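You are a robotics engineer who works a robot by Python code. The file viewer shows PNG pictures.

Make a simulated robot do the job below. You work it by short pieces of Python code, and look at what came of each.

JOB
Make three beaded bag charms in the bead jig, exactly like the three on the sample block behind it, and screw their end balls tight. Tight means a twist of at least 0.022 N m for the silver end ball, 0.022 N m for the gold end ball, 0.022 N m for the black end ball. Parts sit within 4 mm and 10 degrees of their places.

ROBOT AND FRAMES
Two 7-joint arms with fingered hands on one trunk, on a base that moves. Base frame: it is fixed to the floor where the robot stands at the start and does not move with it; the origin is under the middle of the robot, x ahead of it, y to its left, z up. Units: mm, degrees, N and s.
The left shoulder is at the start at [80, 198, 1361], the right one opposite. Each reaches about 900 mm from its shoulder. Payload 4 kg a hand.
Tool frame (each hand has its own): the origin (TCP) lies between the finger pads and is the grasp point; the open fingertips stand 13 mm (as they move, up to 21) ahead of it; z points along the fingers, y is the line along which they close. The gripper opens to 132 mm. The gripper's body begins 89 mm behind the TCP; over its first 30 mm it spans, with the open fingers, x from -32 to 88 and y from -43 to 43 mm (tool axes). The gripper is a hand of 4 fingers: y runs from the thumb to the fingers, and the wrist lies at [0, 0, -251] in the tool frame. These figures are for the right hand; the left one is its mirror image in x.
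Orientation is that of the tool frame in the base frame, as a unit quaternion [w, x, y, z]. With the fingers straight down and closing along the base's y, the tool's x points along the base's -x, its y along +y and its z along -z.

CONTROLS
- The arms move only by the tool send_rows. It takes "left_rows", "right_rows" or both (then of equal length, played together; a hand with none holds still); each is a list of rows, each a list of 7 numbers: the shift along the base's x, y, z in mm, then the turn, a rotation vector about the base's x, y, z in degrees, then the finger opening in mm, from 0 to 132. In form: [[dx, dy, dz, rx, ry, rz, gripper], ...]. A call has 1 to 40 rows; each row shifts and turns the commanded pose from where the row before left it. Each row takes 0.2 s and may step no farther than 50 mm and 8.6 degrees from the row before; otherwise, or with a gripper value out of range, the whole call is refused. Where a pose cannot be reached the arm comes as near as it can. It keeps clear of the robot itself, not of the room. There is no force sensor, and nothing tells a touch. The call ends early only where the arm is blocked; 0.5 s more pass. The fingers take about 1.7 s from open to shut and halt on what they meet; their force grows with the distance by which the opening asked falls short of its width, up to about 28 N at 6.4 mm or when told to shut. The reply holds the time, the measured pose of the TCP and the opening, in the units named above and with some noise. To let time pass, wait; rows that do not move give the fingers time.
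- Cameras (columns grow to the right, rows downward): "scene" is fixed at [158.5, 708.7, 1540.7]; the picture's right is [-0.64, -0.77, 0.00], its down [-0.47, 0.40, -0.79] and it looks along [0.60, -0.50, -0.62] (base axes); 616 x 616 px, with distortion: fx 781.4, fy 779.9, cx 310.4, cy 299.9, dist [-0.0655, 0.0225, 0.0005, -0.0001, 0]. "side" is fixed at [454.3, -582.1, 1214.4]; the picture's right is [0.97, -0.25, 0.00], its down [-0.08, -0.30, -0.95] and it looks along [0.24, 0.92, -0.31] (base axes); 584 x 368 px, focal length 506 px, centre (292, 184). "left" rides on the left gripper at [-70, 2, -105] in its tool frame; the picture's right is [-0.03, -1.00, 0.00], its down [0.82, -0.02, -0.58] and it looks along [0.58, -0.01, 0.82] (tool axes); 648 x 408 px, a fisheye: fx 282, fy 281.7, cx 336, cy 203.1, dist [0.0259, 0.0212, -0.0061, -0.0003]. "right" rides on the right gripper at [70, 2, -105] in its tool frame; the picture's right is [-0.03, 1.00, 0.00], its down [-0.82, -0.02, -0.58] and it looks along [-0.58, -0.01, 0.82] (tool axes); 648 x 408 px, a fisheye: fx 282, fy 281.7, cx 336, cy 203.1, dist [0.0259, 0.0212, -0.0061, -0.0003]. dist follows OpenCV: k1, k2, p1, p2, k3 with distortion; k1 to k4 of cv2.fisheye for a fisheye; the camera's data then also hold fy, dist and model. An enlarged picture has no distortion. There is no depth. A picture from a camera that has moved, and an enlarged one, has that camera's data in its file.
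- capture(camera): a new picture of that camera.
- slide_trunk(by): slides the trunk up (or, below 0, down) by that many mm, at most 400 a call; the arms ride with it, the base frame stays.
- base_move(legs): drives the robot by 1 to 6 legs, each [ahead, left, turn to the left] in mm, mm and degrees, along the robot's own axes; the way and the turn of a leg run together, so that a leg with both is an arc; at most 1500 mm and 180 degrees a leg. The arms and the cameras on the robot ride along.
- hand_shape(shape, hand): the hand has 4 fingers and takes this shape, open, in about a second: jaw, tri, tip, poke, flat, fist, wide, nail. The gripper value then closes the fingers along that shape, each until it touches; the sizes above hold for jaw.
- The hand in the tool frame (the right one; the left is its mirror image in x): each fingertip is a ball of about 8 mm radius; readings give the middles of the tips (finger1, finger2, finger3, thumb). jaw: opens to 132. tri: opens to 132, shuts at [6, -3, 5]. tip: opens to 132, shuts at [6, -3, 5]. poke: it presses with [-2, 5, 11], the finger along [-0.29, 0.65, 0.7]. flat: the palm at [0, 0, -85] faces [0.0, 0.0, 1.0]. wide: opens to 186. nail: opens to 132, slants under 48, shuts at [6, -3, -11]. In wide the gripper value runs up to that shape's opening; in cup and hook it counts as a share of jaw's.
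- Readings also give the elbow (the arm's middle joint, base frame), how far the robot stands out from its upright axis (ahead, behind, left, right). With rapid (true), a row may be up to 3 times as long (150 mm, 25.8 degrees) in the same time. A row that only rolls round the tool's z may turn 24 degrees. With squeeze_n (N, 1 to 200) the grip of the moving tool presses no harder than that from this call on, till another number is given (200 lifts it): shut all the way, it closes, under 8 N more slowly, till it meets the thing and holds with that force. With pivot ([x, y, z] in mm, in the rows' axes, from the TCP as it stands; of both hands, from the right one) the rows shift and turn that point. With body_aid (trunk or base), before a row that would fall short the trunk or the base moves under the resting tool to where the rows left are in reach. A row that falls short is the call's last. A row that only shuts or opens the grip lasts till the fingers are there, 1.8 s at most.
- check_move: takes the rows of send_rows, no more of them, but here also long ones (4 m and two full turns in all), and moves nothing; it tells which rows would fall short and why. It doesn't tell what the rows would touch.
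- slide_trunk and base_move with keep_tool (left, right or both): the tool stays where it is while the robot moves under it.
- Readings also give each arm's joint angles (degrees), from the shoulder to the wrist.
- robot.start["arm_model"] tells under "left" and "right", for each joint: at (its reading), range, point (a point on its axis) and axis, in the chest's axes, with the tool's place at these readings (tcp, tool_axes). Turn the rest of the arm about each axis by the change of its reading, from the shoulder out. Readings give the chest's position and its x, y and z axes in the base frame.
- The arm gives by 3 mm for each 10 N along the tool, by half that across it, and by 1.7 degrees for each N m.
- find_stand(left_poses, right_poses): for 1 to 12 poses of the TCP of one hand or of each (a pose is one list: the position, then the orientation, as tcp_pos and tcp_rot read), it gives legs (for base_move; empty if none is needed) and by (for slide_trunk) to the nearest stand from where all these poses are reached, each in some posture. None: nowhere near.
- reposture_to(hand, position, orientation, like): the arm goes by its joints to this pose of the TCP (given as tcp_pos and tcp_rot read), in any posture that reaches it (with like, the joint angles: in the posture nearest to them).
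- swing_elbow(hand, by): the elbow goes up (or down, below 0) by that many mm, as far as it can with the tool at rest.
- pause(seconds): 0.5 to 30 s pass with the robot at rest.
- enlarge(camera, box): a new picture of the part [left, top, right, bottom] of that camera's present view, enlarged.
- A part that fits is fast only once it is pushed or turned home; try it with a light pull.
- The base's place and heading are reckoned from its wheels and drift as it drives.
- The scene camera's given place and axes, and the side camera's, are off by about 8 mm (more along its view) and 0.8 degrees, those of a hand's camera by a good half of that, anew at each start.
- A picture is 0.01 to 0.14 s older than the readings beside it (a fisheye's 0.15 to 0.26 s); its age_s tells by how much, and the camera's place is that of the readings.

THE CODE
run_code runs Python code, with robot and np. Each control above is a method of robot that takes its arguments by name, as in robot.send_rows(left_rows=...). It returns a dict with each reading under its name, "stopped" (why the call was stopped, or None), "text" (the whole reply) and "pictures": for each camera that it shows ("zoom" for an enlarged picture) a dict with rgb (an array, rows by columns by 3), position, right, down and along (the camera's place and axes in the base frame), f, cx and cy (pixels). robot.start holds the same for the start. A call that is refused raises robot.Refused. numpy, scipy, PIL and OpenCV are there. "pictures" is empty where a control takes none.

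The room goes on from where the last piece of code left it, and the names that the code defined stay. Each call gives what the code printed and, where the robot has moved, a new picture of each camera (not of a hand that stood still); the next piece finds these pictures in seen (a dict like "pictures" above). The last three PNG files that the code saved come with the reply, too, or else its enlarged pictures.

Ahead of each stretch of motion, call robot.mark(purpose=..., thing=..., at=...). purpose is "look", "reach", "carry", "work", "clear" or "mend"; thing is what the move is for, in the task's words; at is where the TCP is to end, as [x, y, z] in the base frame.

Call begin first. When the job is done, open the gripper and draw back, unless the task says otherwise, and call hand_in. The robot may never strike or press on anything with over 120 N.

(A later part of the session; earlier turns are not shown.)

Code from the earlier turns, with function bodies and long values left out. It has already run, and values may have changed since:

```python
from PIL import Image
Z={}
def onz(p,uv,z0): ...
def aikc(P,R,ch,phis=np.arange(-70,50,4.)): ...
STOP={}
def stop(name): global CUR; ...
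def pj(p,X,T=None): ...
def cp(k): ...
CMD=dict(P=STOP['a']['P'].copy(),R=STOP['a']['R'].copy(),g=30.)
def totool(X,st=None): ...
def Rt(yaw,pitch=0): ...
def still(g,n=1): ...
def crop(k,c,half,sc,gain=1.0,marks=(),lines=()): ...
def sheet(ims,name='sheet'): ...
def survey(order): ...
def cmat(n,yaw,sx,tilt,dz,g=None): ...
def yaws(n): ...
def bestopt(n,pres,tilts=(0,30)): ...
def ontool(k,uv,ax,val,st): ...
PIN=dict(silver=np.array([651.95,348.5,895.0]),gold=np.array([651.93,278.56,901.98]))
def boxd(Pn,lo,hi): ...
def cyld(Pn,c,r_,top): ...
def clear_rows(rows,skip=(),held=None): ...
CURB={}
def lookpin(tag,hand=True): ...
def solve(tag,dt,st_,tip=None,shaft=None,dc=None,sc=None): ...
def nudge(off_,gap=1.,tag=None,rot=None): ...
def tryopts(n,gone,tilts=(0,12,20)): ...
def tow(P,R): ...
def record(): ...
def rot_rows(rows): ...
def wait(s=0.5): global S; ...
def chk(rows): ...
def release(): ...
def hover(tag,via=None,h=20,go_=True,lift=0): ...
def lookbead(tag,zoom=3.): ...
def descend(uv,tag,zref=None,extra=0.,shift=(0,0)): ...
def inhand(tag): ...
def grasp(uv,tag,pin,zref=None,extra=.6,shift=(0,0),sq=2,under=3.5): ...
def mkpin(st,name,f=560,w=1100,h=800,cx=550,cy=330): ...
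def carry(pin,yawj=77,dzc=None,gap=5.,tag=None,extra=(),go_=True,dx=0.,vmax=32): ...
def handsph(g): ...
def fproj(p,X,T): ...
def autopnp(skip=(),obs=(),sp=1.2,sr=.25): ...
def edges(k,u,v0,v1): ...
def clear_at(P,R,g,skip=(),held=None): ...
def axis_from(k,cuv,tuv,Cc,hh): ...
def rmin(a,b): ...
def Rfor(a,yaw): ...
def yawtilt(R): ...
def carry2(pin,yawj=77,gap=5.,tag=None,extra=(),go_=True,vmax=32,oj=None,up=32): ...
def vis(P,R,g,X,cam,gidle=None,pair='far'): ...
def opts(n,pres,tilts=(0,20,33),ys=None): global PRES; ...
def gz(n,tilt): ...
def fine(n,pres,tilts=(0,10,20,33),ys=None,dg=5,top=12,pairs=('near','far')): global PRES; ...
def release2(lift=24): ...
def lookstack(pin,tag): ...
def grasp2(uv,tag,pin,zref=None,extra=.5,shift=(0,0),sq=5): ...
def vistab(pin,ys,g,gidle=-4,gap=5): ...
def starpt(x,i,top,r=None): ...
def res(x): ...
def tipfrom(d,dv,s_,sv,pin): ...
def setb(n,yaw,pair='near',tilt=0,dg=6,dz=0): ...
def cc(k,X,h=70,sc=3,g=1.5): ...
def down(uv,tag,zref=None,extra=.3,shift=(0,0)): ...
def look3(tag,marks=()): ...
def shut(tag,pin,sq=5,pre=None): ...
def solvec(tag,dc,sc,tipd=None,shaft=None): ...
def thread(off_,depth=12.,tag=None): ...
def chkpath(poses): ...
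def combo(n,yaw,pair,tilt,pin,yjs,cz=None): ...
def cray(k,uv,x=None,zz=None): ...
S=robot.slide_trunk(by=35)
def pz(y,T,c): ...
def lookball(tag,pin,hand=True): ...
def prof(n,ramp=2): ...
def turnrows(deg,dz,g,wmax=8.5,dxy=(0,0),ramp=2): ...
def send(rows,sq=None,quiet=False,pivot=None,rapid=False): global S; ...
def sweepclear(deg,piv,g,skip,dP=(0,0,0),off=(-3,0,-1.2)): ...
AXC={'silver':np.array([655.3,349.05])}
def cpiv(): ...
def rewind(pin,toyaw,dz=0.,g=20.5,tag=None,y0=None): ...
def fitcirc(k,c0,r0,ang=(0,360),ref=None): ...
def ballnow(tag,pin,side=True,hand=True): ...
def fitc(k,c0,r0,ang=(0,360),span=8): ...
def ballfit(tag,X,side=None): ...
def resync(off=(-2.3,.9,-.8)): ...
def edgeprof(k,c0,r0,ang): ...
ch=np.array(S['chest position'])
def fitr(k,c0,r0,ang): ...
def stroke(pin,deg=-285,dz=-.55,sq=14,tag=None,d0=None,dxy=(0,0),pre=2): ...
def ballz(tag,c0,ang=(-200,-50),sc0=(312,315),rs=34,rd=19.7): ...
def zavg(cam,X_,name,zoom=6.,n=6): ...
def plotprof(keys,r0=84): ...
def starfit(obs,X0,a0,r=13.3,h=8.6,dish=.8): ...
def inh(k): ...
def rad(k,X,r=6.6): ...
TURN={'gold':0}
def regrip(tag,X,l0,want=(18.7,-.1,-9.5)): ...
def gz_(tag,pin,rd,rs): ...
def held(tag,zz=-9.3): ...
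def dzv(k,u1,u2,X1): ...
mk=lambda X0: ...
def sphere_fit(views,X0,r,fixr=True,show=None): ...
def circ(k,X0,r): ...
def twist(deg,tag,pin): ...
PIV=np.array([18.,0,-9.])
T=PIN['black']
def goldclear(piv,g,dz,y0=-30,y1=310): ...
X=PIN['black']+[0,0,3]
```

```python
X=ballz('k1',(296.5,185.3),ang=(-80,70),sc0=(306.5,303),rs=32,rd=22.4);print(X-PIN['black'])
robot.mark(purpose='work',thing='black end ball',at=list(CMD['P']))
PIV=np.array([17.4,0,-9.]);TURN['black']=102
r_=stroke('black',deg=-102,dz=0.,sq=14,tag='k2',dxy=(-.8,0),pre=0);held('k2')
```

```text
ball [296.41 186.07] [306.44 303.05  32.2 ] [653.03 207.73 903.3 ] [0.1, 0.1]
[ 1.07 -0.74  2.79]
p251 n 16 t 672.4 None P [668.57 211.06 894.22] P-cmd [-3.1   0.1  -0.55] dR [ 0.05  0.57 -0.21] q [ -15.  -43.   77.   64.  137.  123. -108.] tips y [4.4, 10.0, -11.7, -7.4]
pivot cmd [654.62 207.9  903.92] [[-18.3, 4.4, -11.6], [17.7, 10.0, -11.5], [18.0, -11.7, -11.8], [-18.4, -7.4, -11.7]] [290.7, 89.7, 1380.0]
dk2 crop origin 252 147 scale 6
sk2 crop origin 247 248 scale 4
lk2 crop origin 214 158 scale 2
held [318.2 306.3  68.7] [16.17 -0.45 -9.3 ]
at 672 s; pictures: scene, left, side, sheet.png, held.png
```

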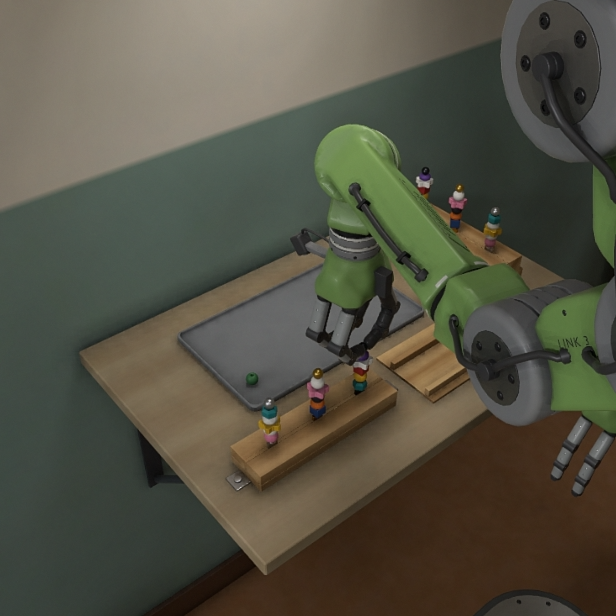

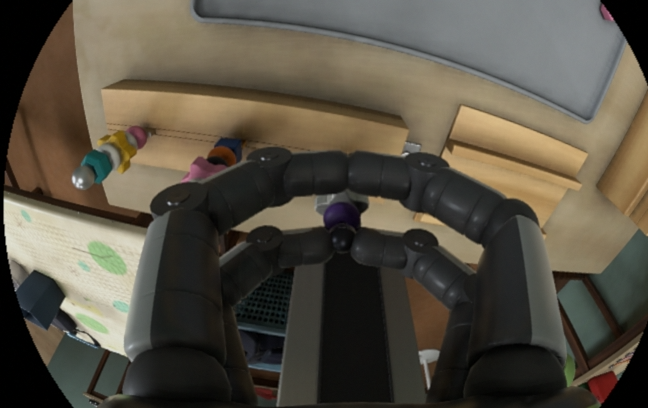

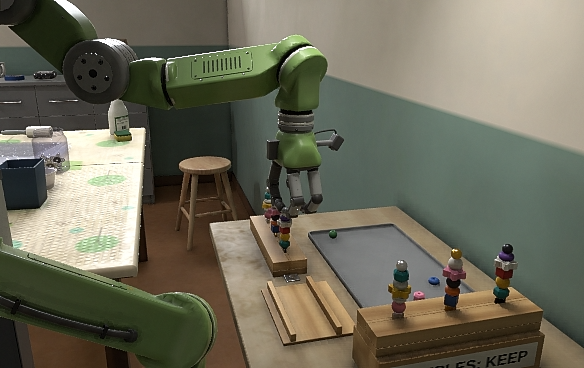

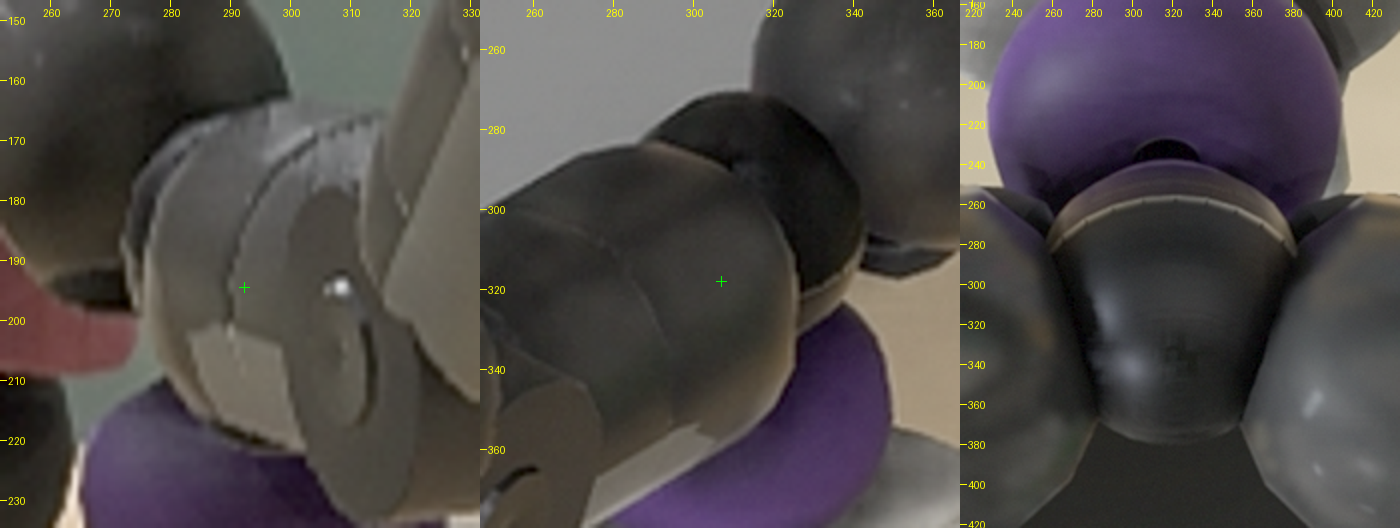

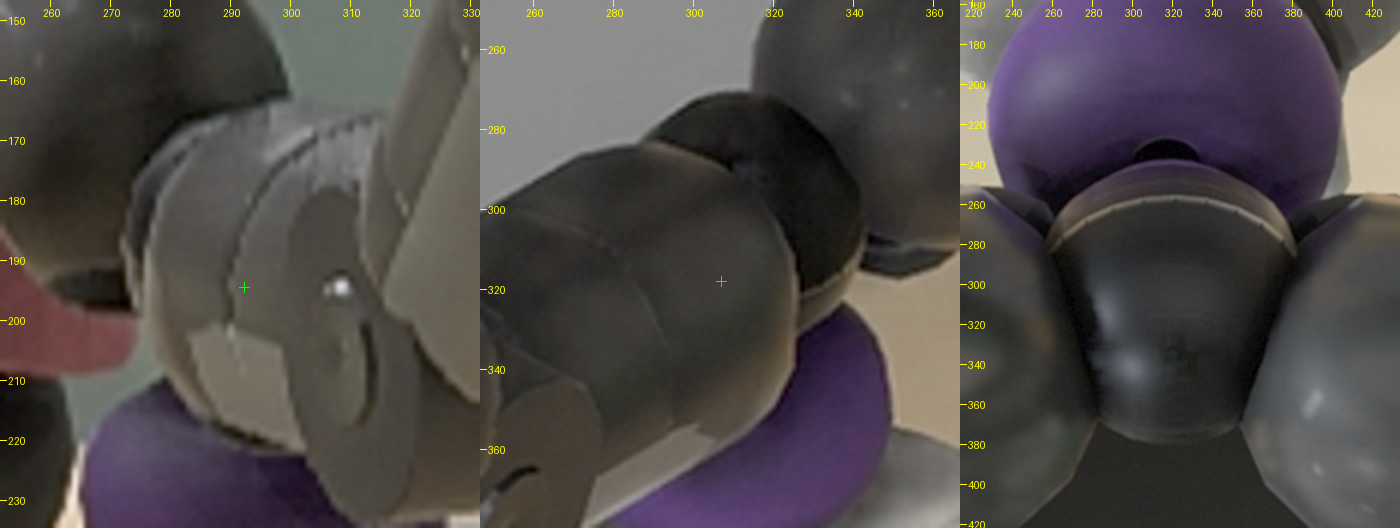

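```python
PIV=np.array([18.,0,-9.])
def rewind2(pin,y0,toyaw,dz,tag,g=20.,up=4.):
    send(still(g,1),sq=200,quiet=True);lookball(tag+'o',pin);Image.open('sheet.png').copy().save('held.png')
    d=AXC[pin]-cpiv()[:2];rows=turnrows(toyaw-y0,0,g,wmax=17);n=len(rows)
    rows[0][2]+=up*.6;rows[1][2]+=up*.4
    for r_,f in zip(rows[-7:-2],(.15,.25,.25,.2,.15)): r_[2]+=(dz-up)*f;r_[0]+=d[0]*f;r_[1]+=d[1]*f
    send(rows+still(g,2),pivot=CMD['R']@PIV,rapid=True);print('pivot cmd',cpiv(),'yaw',yawtilt(CMD['R'])[0]);lookball(tag,pin)
print(cpiv())
AXC['black']=np.array([655.4,208.6])
rewind2('black',10,285,.3,'k3')
```

```text
[654.03 207.8  903.92]
dk3o crop origin 252 147 scale 6
sk3o crop origin 247 248 scale 4
lk3o crop origin 214 158 scale 2
p253 n 21 t 677.8 None P [655.86 190.12 895.47] P-cmd [-4.23 -1.18  0.4 ] dR [ 0.22  0.02 -0.28] q [-20. -20.  31. 101. 120. 146. 155.] tips y [18.1, 18.4, -18.5, -17.9]
pivot cmd [655.4  208.6  904.22] yaw 285.0026855766956
dk3 crop origin 252 147 scale 6
sk3 crop origin 247 248 scale 4
lk3 crop origin 214 158 scale 2
at 678 s; pictures: scene, left, side, held.png, sheet.png
```

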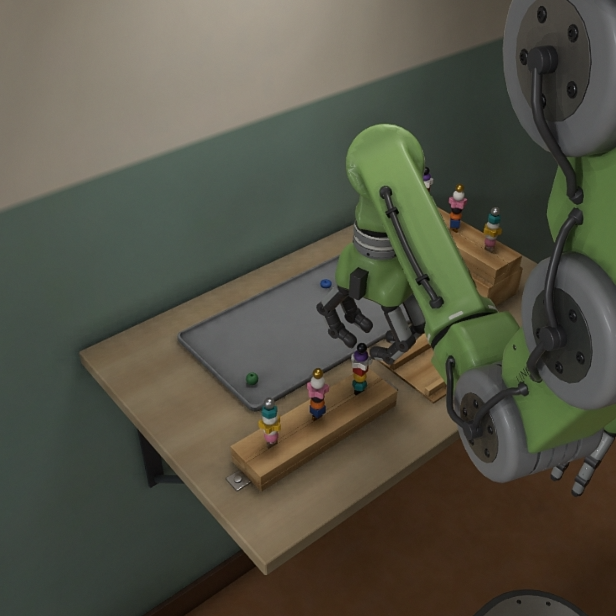

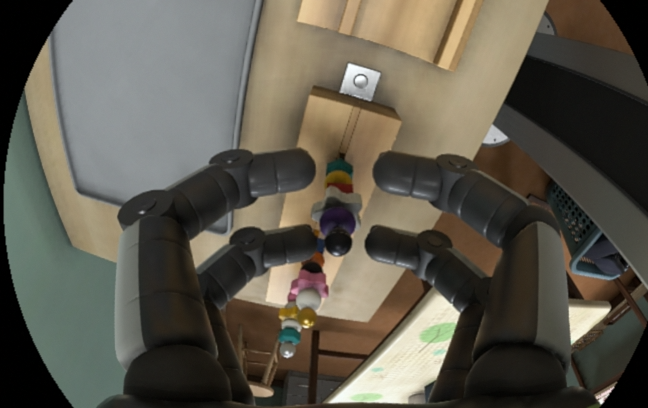

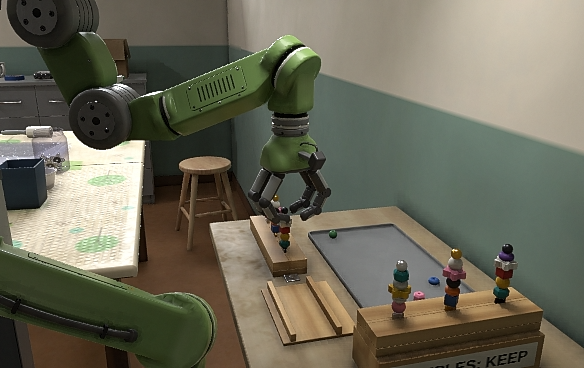

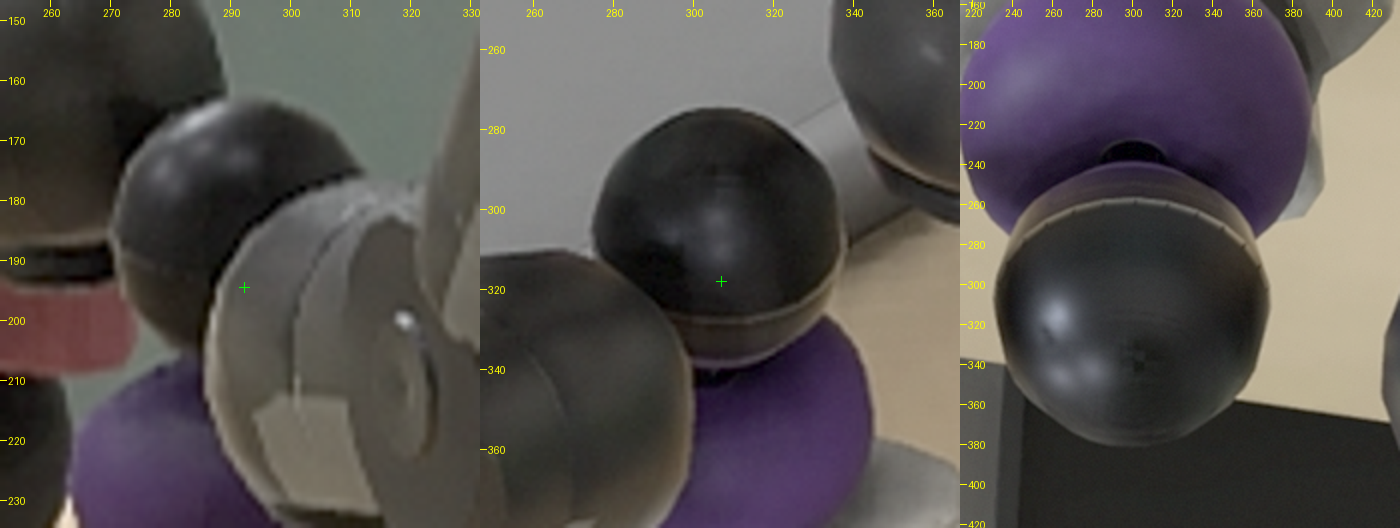

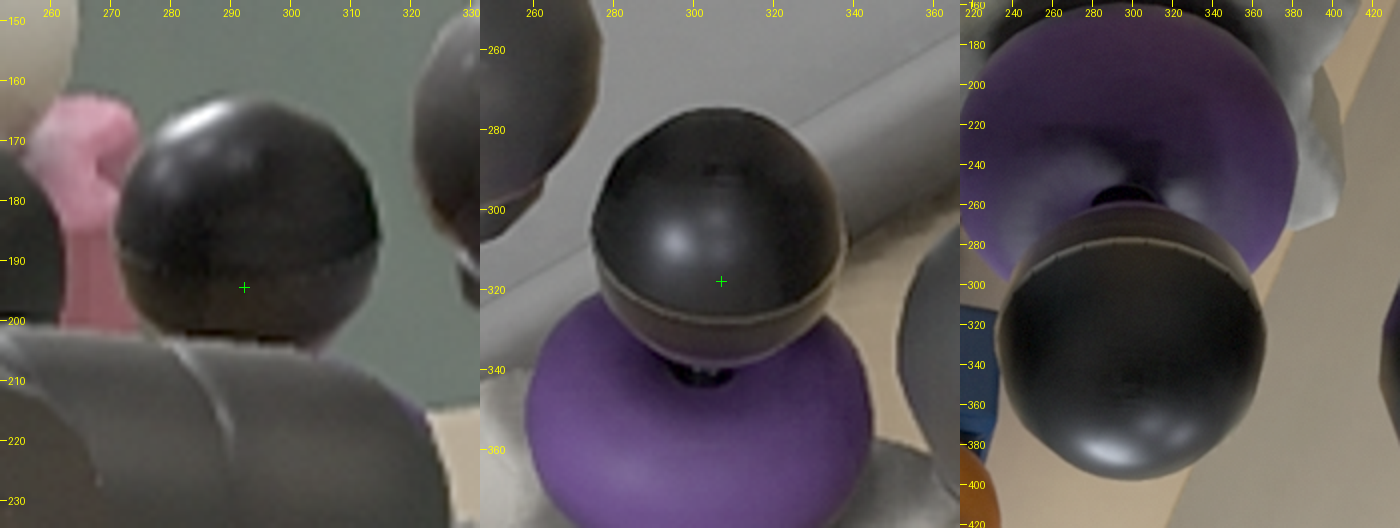

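```python
def kz(tag):
    T=PIN['black']+[0,0,2];s_=fitc('s'+tag,pj(Z['s'+tag],T),32,span=18);X0=onz(cp('s'+tag),s_[:2],T[2])
    X=ballz(tag,pj(Z['d'+tag],X0),ang=(-200,25),sc0=s_[:2],rs=32,rd=22.4);print('z-tip',round(X[2]-PIN['black'][2],3),'tool',totool(X));return X
X=kz('k3')
d=regrip('k3',X,(299.5,329),want=(19.,-.1,-8.6))
```

```text
ball [292.83 186.05] [305.92 307.26  31.99] [652.22 208.55 903.12] [0.1, 0.1]
z-tip 2.609 tool [18.84  1.22 -7.42]
hand [298.69 327.9   68.08] ball in tool [20.7   1.24 -7.42] fixed cams [18.84  1.22 -7.42] move [ 0.86  2.   -1.15]
at 678 s; pictures: none, as the robot has not moved
```

```python
d=regrip('k3',X,(299.5,329),want=(18.7,-.1,-8.6));d[2]*=.7
send([[*d,0,0,0,20]]+still(0,5),sq=14)
lookball('k4','black');c=held('k4')
if 15.3<c[0]<19.2:
    PIV=np.array([c[0]+.7,0,-9.]);r_=stroke('black',deg=-275,dz=-.5,sq=14,tag='k5',pre=0,dxy=(-.5,-1.));TURN['black']+=275;held('k5');PIV=np.array([18.,0,-9.])
```

```text
hand [298.69 327.9   68.08] ball in tool [20.7   1.24 -7.42] fixed cams [18.84  1.22 -7.42] move [ 0.79  2.29 -1.15]
p254 n 6 t 679.9 None P [657.14 193.88 894.22] P-cmd [-3.74  0.29 -0.05] dR [ 0.3   0.05 -0.47] q [-20. -20.  31. 101. 120. 146. 154.] tips y [3.2, 9.8, -10.5, -6.2]
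dk4 crop origin 252 147 scale 6
sk4 crop origin 247 248 scale 4
lk4 crop origin 214 158 scale 2
held [316.9 311.9  70.5] [16.86 -0.35 -9.3 ]
p255 n 37 t 687.4 None P [669.2  212.69 893.76] P-cmd [-3.82  0.14 -0.  ] dR [ 0.37  0.45 -0.01] q [ -15.  -42.   75.   66.  136.  124. -109.] tips y [3.2, 9.8, -10.5, -6.2]
pivot cmd [655.8  209.47 902.91] [[-17.7, 3.2, -12.5], [17.6, 9.8, -11.8], [18.6, -10.5, -12.4], [-18.9, -6.2, -12.3]] [290.5, 89.9, 1380.5]
dk5 crop origin 252 147 scale 6
sk5 crop origin 247 248 scale 4
lk5 crop origin 214 158 scale 2
held [314.2 305.5  68.1] [16.08 -0.08 -9.3 ]
at 687 s; pictures: scene, left, side, sheet.png, held.png
```

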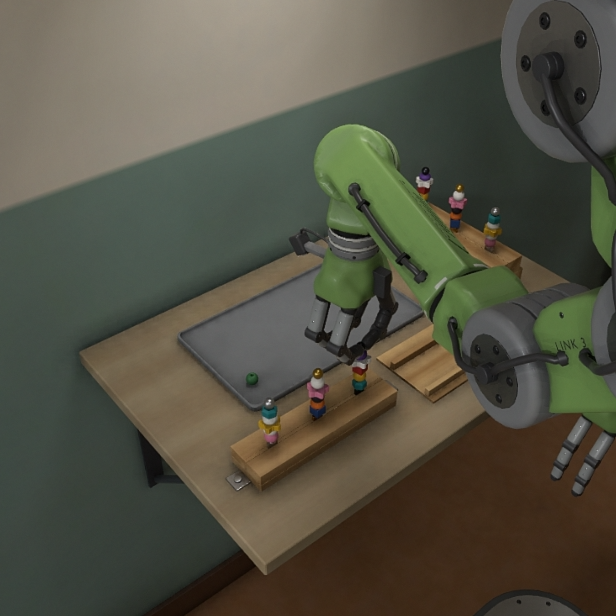

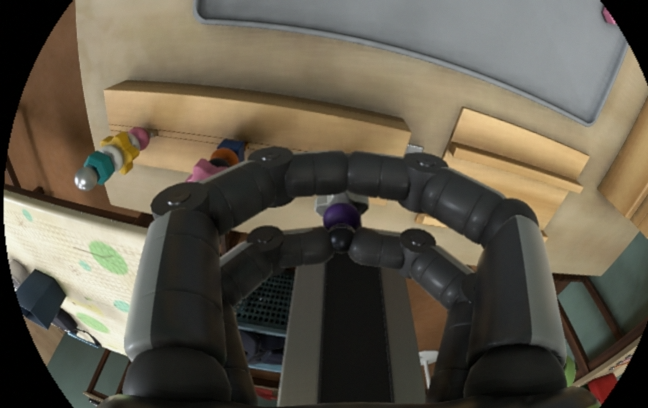

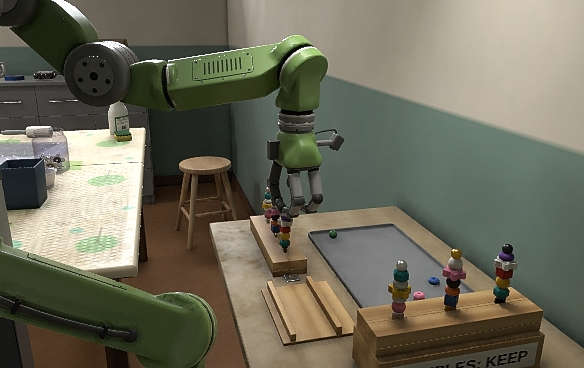

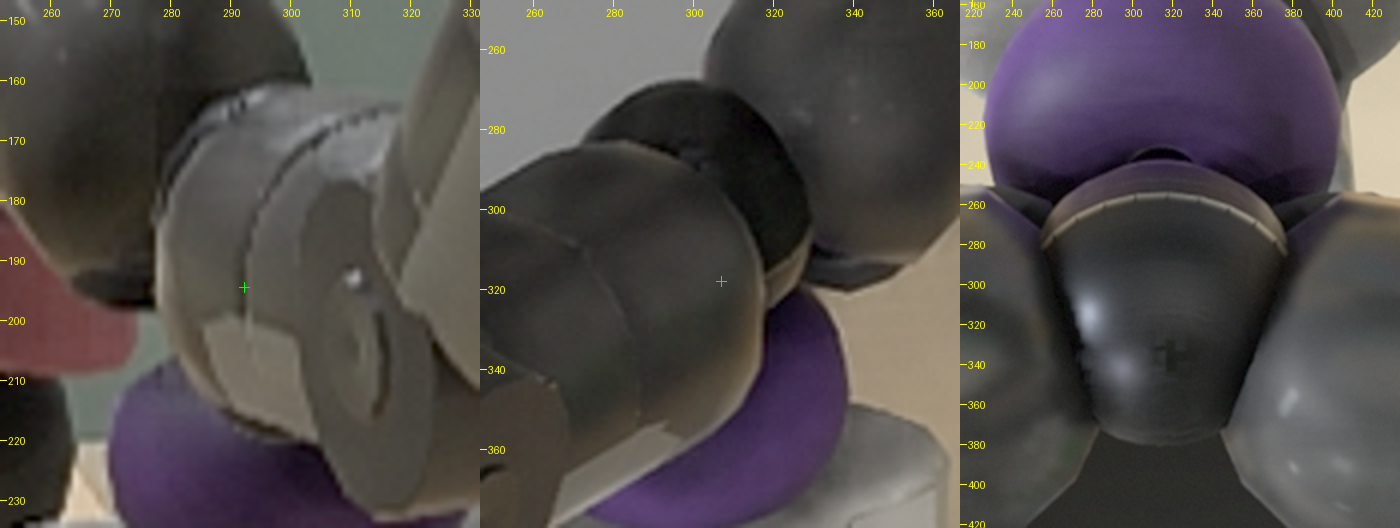

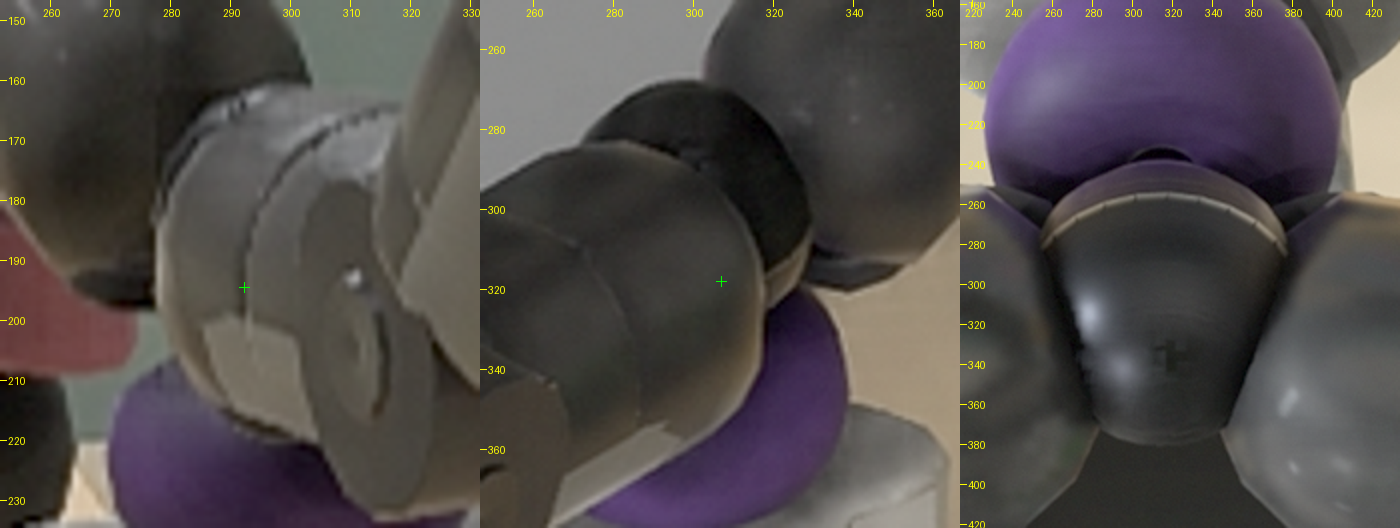

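```python
AXC['black']=np.array([656.0,209.9])
rewind2('black',10,285,0.,'k6');X=kz('k6')
d=regrip('k6',X,(312,318),want=(19.,-.1,-8.6))
```

```text
dk6o crop origin 252 147 scale 6
sk6o crop origin 247 248 scale 4
lk6o crop origin 214 158 scale 2
p257 n 21 t 692.7 None P [657.57 193.64 894.04] P-cmd [-3.12  1.04  0.28] dR [ 0.34 -0.28 -0.02] q [-20. -19.  29. 102. 120. 147. 155.] tips y [17.8, 18.9, -18.6, -18.0]
pivot cmd [656.   209.9  902.92] yaw 285.00268557669557
dk6 crop origin 252 147 scale 6
sk6 crop origin 247 248 scale 4
lk6 crop origin 214 158 scale 2
ball [301.28 186.64] [297.78 302.37  31.96] [654.69 208.52 902.71] [0.1, 0.1]
z-tip 2.205 tool [15.23  1.17 -8.46]
hand [296.56 309.69  69.39] ball in tool [17.41  1.52 -8.46] fixed cams [15.23  1.17 -8.46] move [ 1.98 -1.12 -0.14]
at 693 s; pictures: scene, left, side, held.png, sheet.png
```

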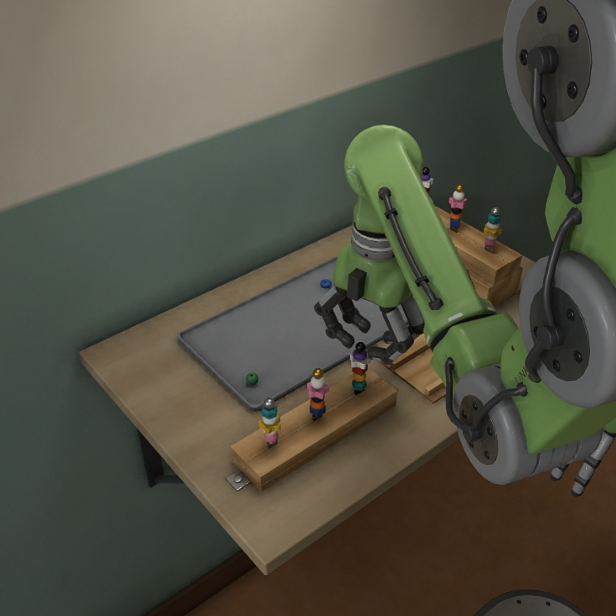

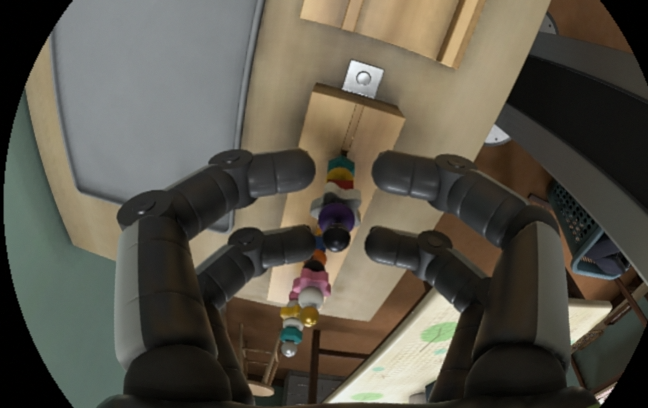

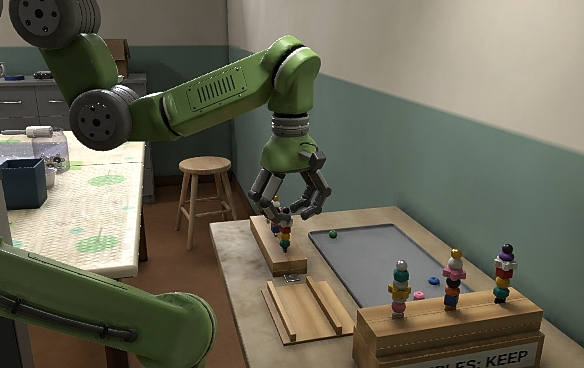

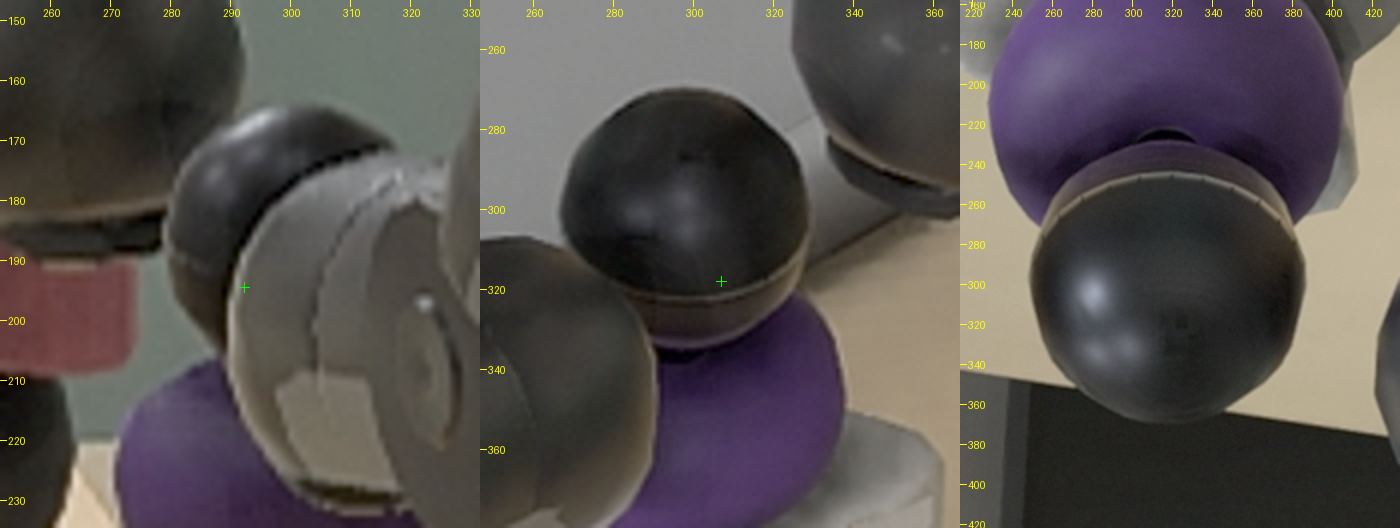

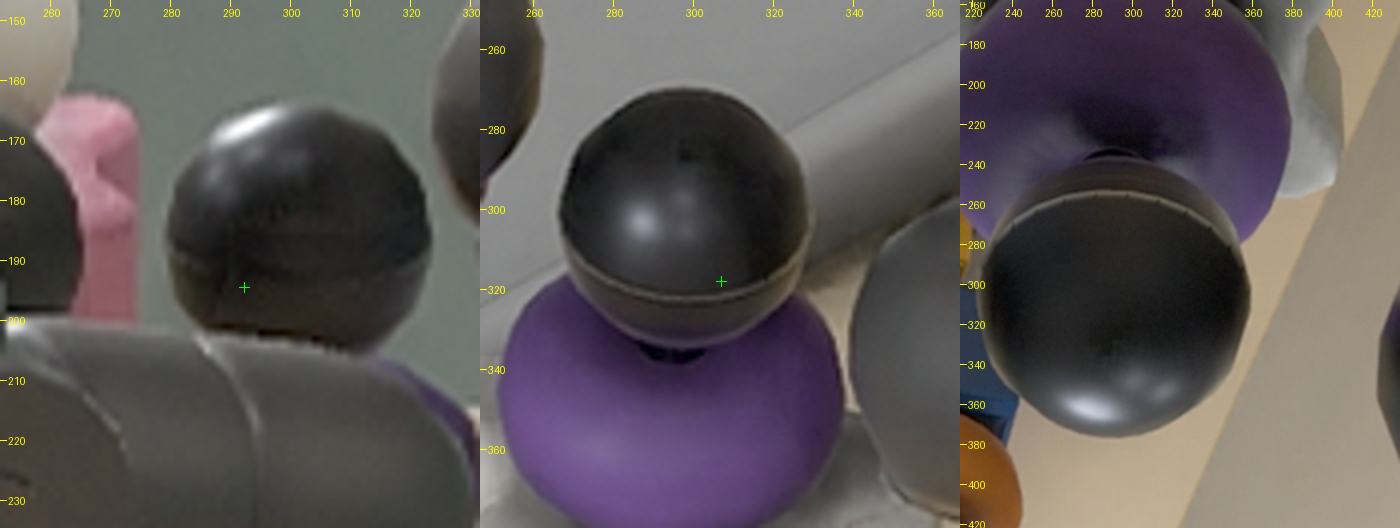

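```python
print(d,PIV,AXC,TURN,CUR)
print(cpiv())
```

```text
[ 1.98 -1.12 -0.14] [18.  0. -9.] {'silver': array([655.1 , 349.55]), 'gold': array([657.3 , 279.21]), 'black': array([656. , 209.9])} {'gold': 1688, 'black': 377} p257
[656.   209.9  902.92]
at 693 s; pictures: none, as the robot has not moved
```

```python
robot.mark(purpose='work',thing='black end ball',at=[float(v) for v in STOP[CUR]['P']+d])
send([[*d,0,0,0,20]]+still(0,5),sq=14);lookball('k7','black');c=held('k7');print(cpiv(),S['left_fingertips'])
```

```text
p258 n 6 t 694.8 None P [660.24 190.59 893.29] P-cmd [-2.43 -0.89 -0.34] dR [ 0.33 -0.24 -0.1 ] q [-20. -18.  29. 102. 120. 147. 155.] tips y [3.6, 11.0, -11.1, -6.0]
dk7 crop origin 252 147 scale 6
sk7 crop origin 247 248 scale 4
lk7 crop origin 214 158 scale 2
held [308.7 340.8  69.2] [20.56  0.29 -9.3 ]
[657.98 208.78 902.78] [[-18.2, 3.6, -11.2], [17.8, 11.0, -11.9], [17.5, -11.1, -11.8], [-17.5, -6.0, -11.4]]
at 695 s; pictures: scene, left, side, sheet.png
```

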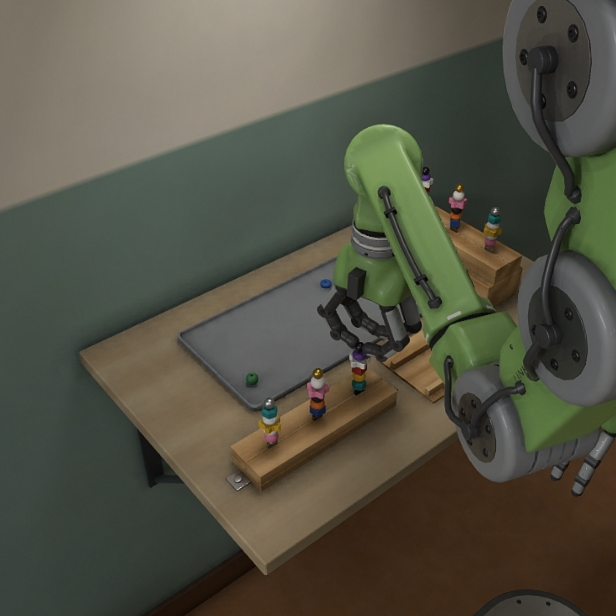

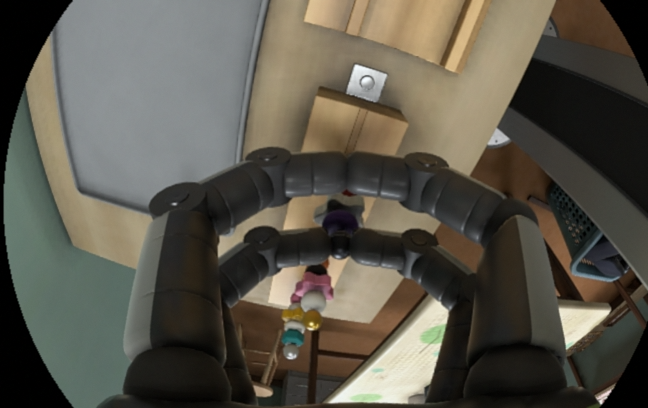

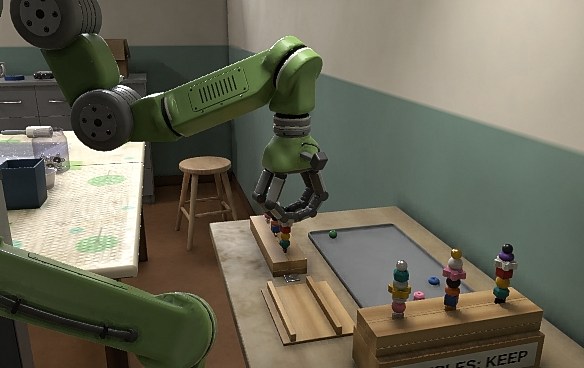

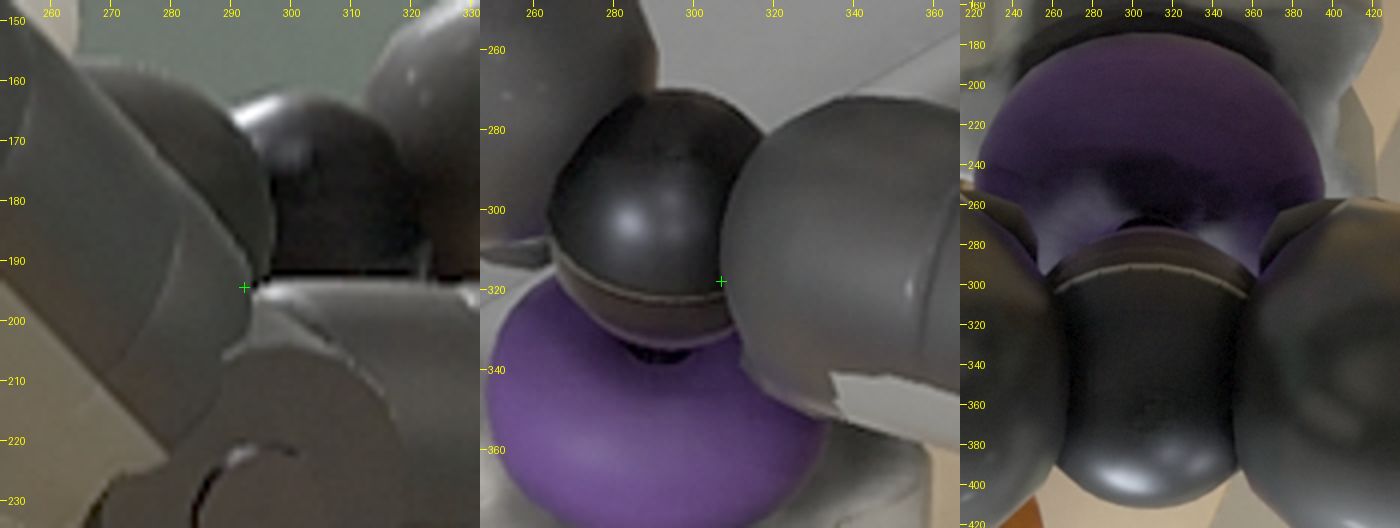

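```python
ax=CMD['R'][:,0]*1.8
send(still(20,1)+[[ax[0],ax[1],0.3,0,0,0,20]]+still(20,1)+still(0,5),sq=14);lookball('k8','black');c=held('k8');print(cpiv(),S['left_fingertips'])
```

```text
p259 n 8 t 698.3 None P [658.53 192.92 893.55] P-cmd [-3.68 -0.3  -0.38] dR [ 0.42 -0.19 -0.07] q [-20. -18.  28. 102. 120. 146. 155.] tips y [3.6, 11.6, -11.0, -7.6]
dk8 crop origin 252 147 scale 6
sk8 crop origin 247 248 scale 4
lk8 crop origin 214 158 scale 2
held [301.7 329.1  70. ] [19.07  1.   -9.3 ]
[657.52 210.52 903.08] [[-18.2, 3.6, -11.2], [17.8, 11.6, -12.2], [17.6, -11.0, -11.6], [-17.3, -7.6, -12.1]]
at 698 s; pictures: scene, side, sheet.png
```

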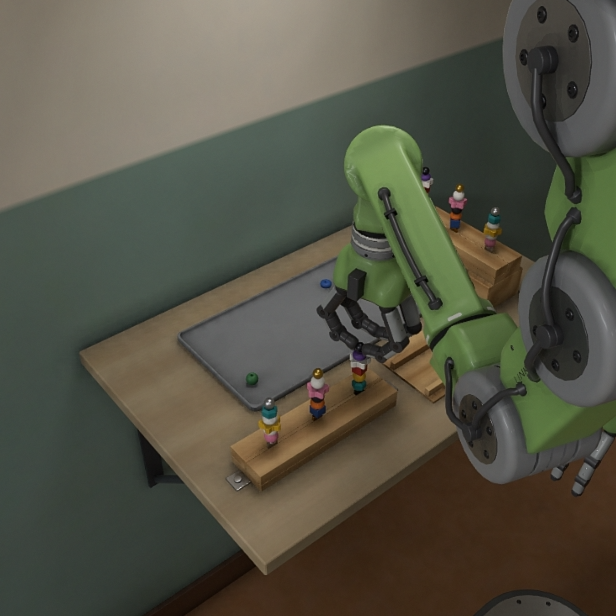

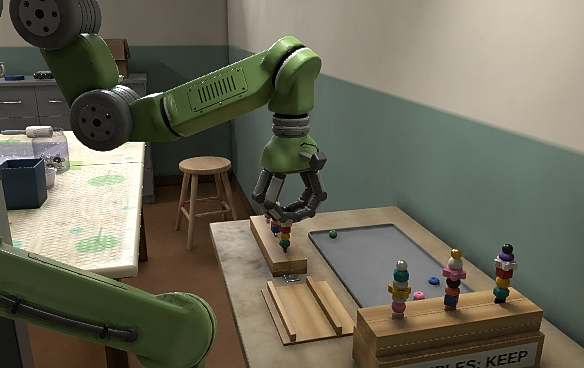

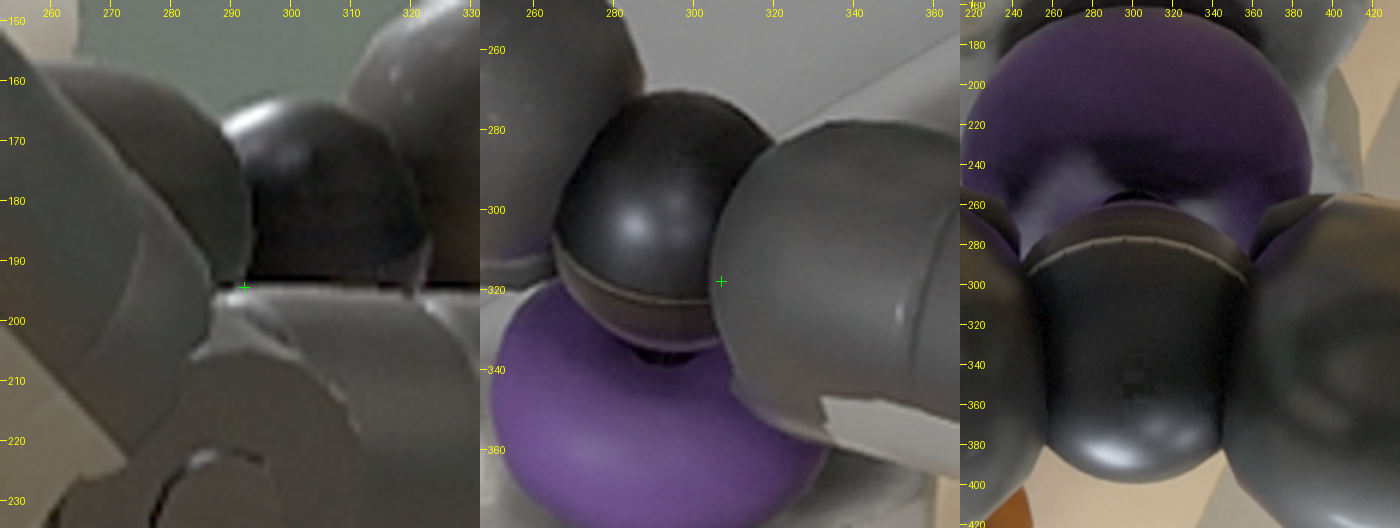

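```python
print(STOP[CUR].keys())
for k in Z:
    if k.startswith('sk') or k.startswith('lk'): print(k,Z[k]['stop'],end='; ')
print()
for i in range(248,260):
    s=STOP['p%d'%i];print(i,np.round(s['P'],2),np.round(yawtilt(s['R'])[0],1),np.round(s['P']+s['R']@np.array([18,0,-9]),2))
X=kz('k8')
```

```text
dict_keys(['P', 'R', 'tips', 'full', 'raw', 'cmd'])
lkb p147; skb p147; skba p148; lkba p148; skbb p150; lkbb p150; skbj p151; lkbj p151; skbt p152; lkbt p152; skt p207; lke p243; skea p244; lkea p244; skeb p245; lkeb p245; skec p246; lkec p246; sked p248; lked p248; skej p249; lkej p249; sk1 p250; lk1 p250; sk2 p251; lk2 p251; sk3o p252; lk3o p252; sk3 p253; lk3 p253; sk4 p254; lk4 p254; sk5 p255; lk5 p255; sk6o p256; lk6o p256; sk6 p257; lk6 p257; sk7 p258; lk7 p258; sk8 p259; lk8 p259; 
248 [777.35  52.42 815.28] 5.7 [759.52  50.57 824.42]
249 [645.33 224.24 901.09] 111.5 [651.94 207.64 910.35]
250 [646.24 224.39 894.99] 111.5 [652.83 207.78 904.24]
251 [668.57 211.06 894.22] 9.8 [651.01 207.96 903.54]
252 [668.74 210.94 894.02] 9.9 [651.18 207.8  903.34]
253 [655.86 190.12 895.47] 284.7 [651.26 207.41 904.68]
254 [657.14 193.88 894.22] 284.5 [652.6  211.17 903.46]
255 [669.2  212.69 893.76] 10.0 [651.63 209.47 903.03]
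256 [669.31 212.73 893.96] 10.1 [651.74 209.49 903.23]
257 [657.57 193.64 894.04] 285.0 [652.85 210.89 903.27]
258 [660.24 190.59 893.29] 284.9 [655.55 207.85 902.52]
259 [658.53 192.92 893.55] 284.9 [653.83 210.16 902.81]
ball [300.96 186.12] [295.76 302.81  32.21] [654.76 208.98 902.74] [0.2, 0.2]
z-tip 2.231 tool [16.62  0.59 -8.94]
at 698 s; pictures: none, as the robot has not moved
```

```python
for i,t in [(251,'k2'),(252,'k3o'),(253,'k3'),(254,'k4'),(255,'k5'),(256,'k6o'),(257,'k6'),(258,'k7'),(259,'k8')]:
    s=STOP['p%d'%i];cm=s['cmd']
    try:
        T=PIN['black']+[0,0,2];s_=fitc('s'+t,pj(Z['s'+t],T),32,span=22);X0=onz(cp('s'+t),s_[:2],902.9)
    except Exception as e: X0=None
    print(i,t,type(cm), {k:np.round(v,2) for k,v in cm.items() if k!='R'} if isinstance(cm,dict) else cm[0],'X0',np.round(X0,2));held(t)
sheet([crop('s'+t,pj(Z['s'+t],PIN['black']+[0,0,1]),(60,66),3,1.5,marks=[PIN['black']]) for t in ['k2','k4','k5','k6o']])
```

```text
251 k2 <class 'tuple'> [671.67 210.96 894.77] X0 [652.87 206.96 902.9 ]
held [318.2 306.3  68.7] [16.17 -0.45 -9.3 ]
252 k3o <class 'tuple'> [671.67 210.96 894.77] X0 [653.02 207.91 902.9 ]
held [299.4 309.2  70.2] [16.57  1.28 -9.3 ]
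253 k3 <class 'tuple'> [660.09 191.3  895.07] X0 [652.6  208.33 902.9 ]
held [298.6 327.9  68.2] [18.93  1.29 -9.3 ]
254 k4 <class 'tuple'> [660.88 193.59 894.27] X0 [653.76 207.08 902.9 ]
held [316.9 311.9  70.5] [16.86 -0.35 -9.3 ]
255 k5 <class 'tuple'> [673.01 212.55 893.77] X0 [655.02 208.59 902.9 ]
held [314.2 305.5  68.1] [16.08 -0.08 -9.3 ]
256 k6o <class 'tuple'> [673.01 212.55 893.77] X0 [654.72 208.51 902.9 ]
held [317.4 298.   70. ] [15.14 -0.34 -9.3 ]
257 k6 <class 'tuple'> [660.69 192.6  893.77] X0 [654.74 208.59 902.9 ]
held [290.2 306.5  68.8] [16.26  2.14 -9.3 ]
258 k7 <class 'tuple'> [662.67 191.48 893.63] X0 [654.95 209.13 902.9 ]
held [308.7 340.8  69.2] [20.56  0.29 -9.3 ]
259 k8 <class 'tuple'> [662.21 193.22 893.93] X0 [654.91 209.03 902.9 ]
held [301.7 329.1  70. ] [19.07  1.   -9.3 ]
sk2 crop origin 247 248 scale 3
sk4 crop origin 247 248 scale 3
sk5 crop origin 247 248 scale 3
sk6o crop origin 247 248 scale 3
at 698 s; pictures: sheet.png
```

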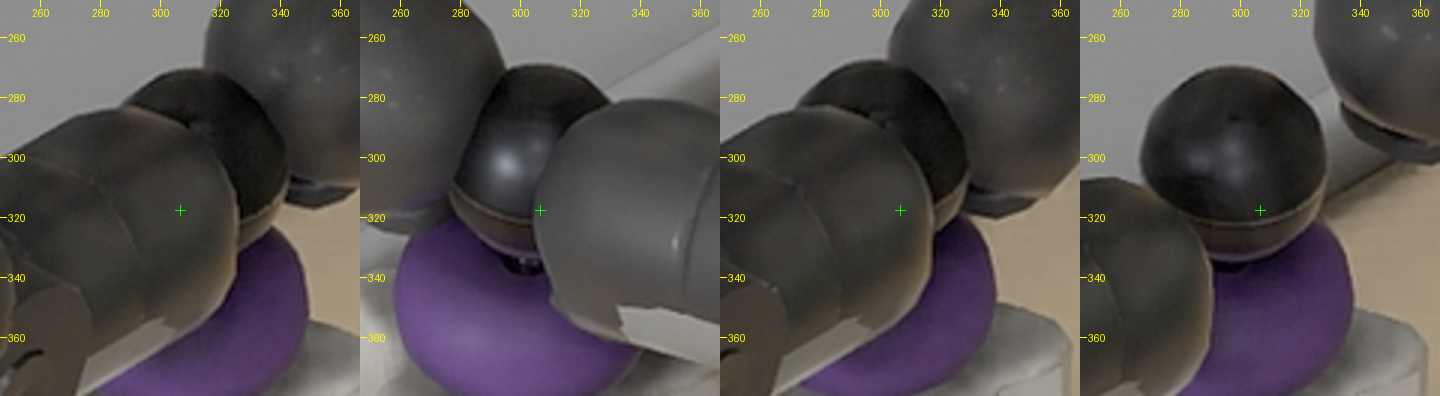

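```python
PIV=np.array([17.8,0.3,-9.])
st=stroke('black',deg=-275,dz=-.5,sq=14,tag='k9',pre=0,dxy=(-2.0,-.4));c=held('k9')
if not st: TURN['black']+=275
T=PIN['black']+[0,0,2];s_=fitc('sk9',pj(Z['sk9'],T),32,span=22);print(onz(cp('sk9'),s_[:2],902.4),TURN)
```

```text
p260 n 37 t 705.8 None P [670.22 213.78 893.4 ] P-cmd [-3.13  0.94 -0.03] dR [ 0.44  0.44 -0.3 ] q [ -15.  -41.   74.   66.  136.  125. -110.] tips y [2.5, 11.2, -8.5, -6.3]
pivot cmd [655.86 210.   902.58] [[-18.3, 2.5, -12.3], [17.8, 11.2, -11.6], [17.9, -8.5, -12.8], [-17.7, -6.3, -12.1]] [292.0, 91.1, 1381.6]
dk9 crop origin 252 147 scale 6
sk9 crop origin 247 248 scale 4
lk9 crop origin 214 158 scale 2
held [300.1 330.1  67.6] [19.21  1.15 -9.3 ]
[654.22 208.74 902.4 ] {'gold': 1688, 'black': 652}
at 706 s; pictures: scene, left, side, sheet.png, held.png
```

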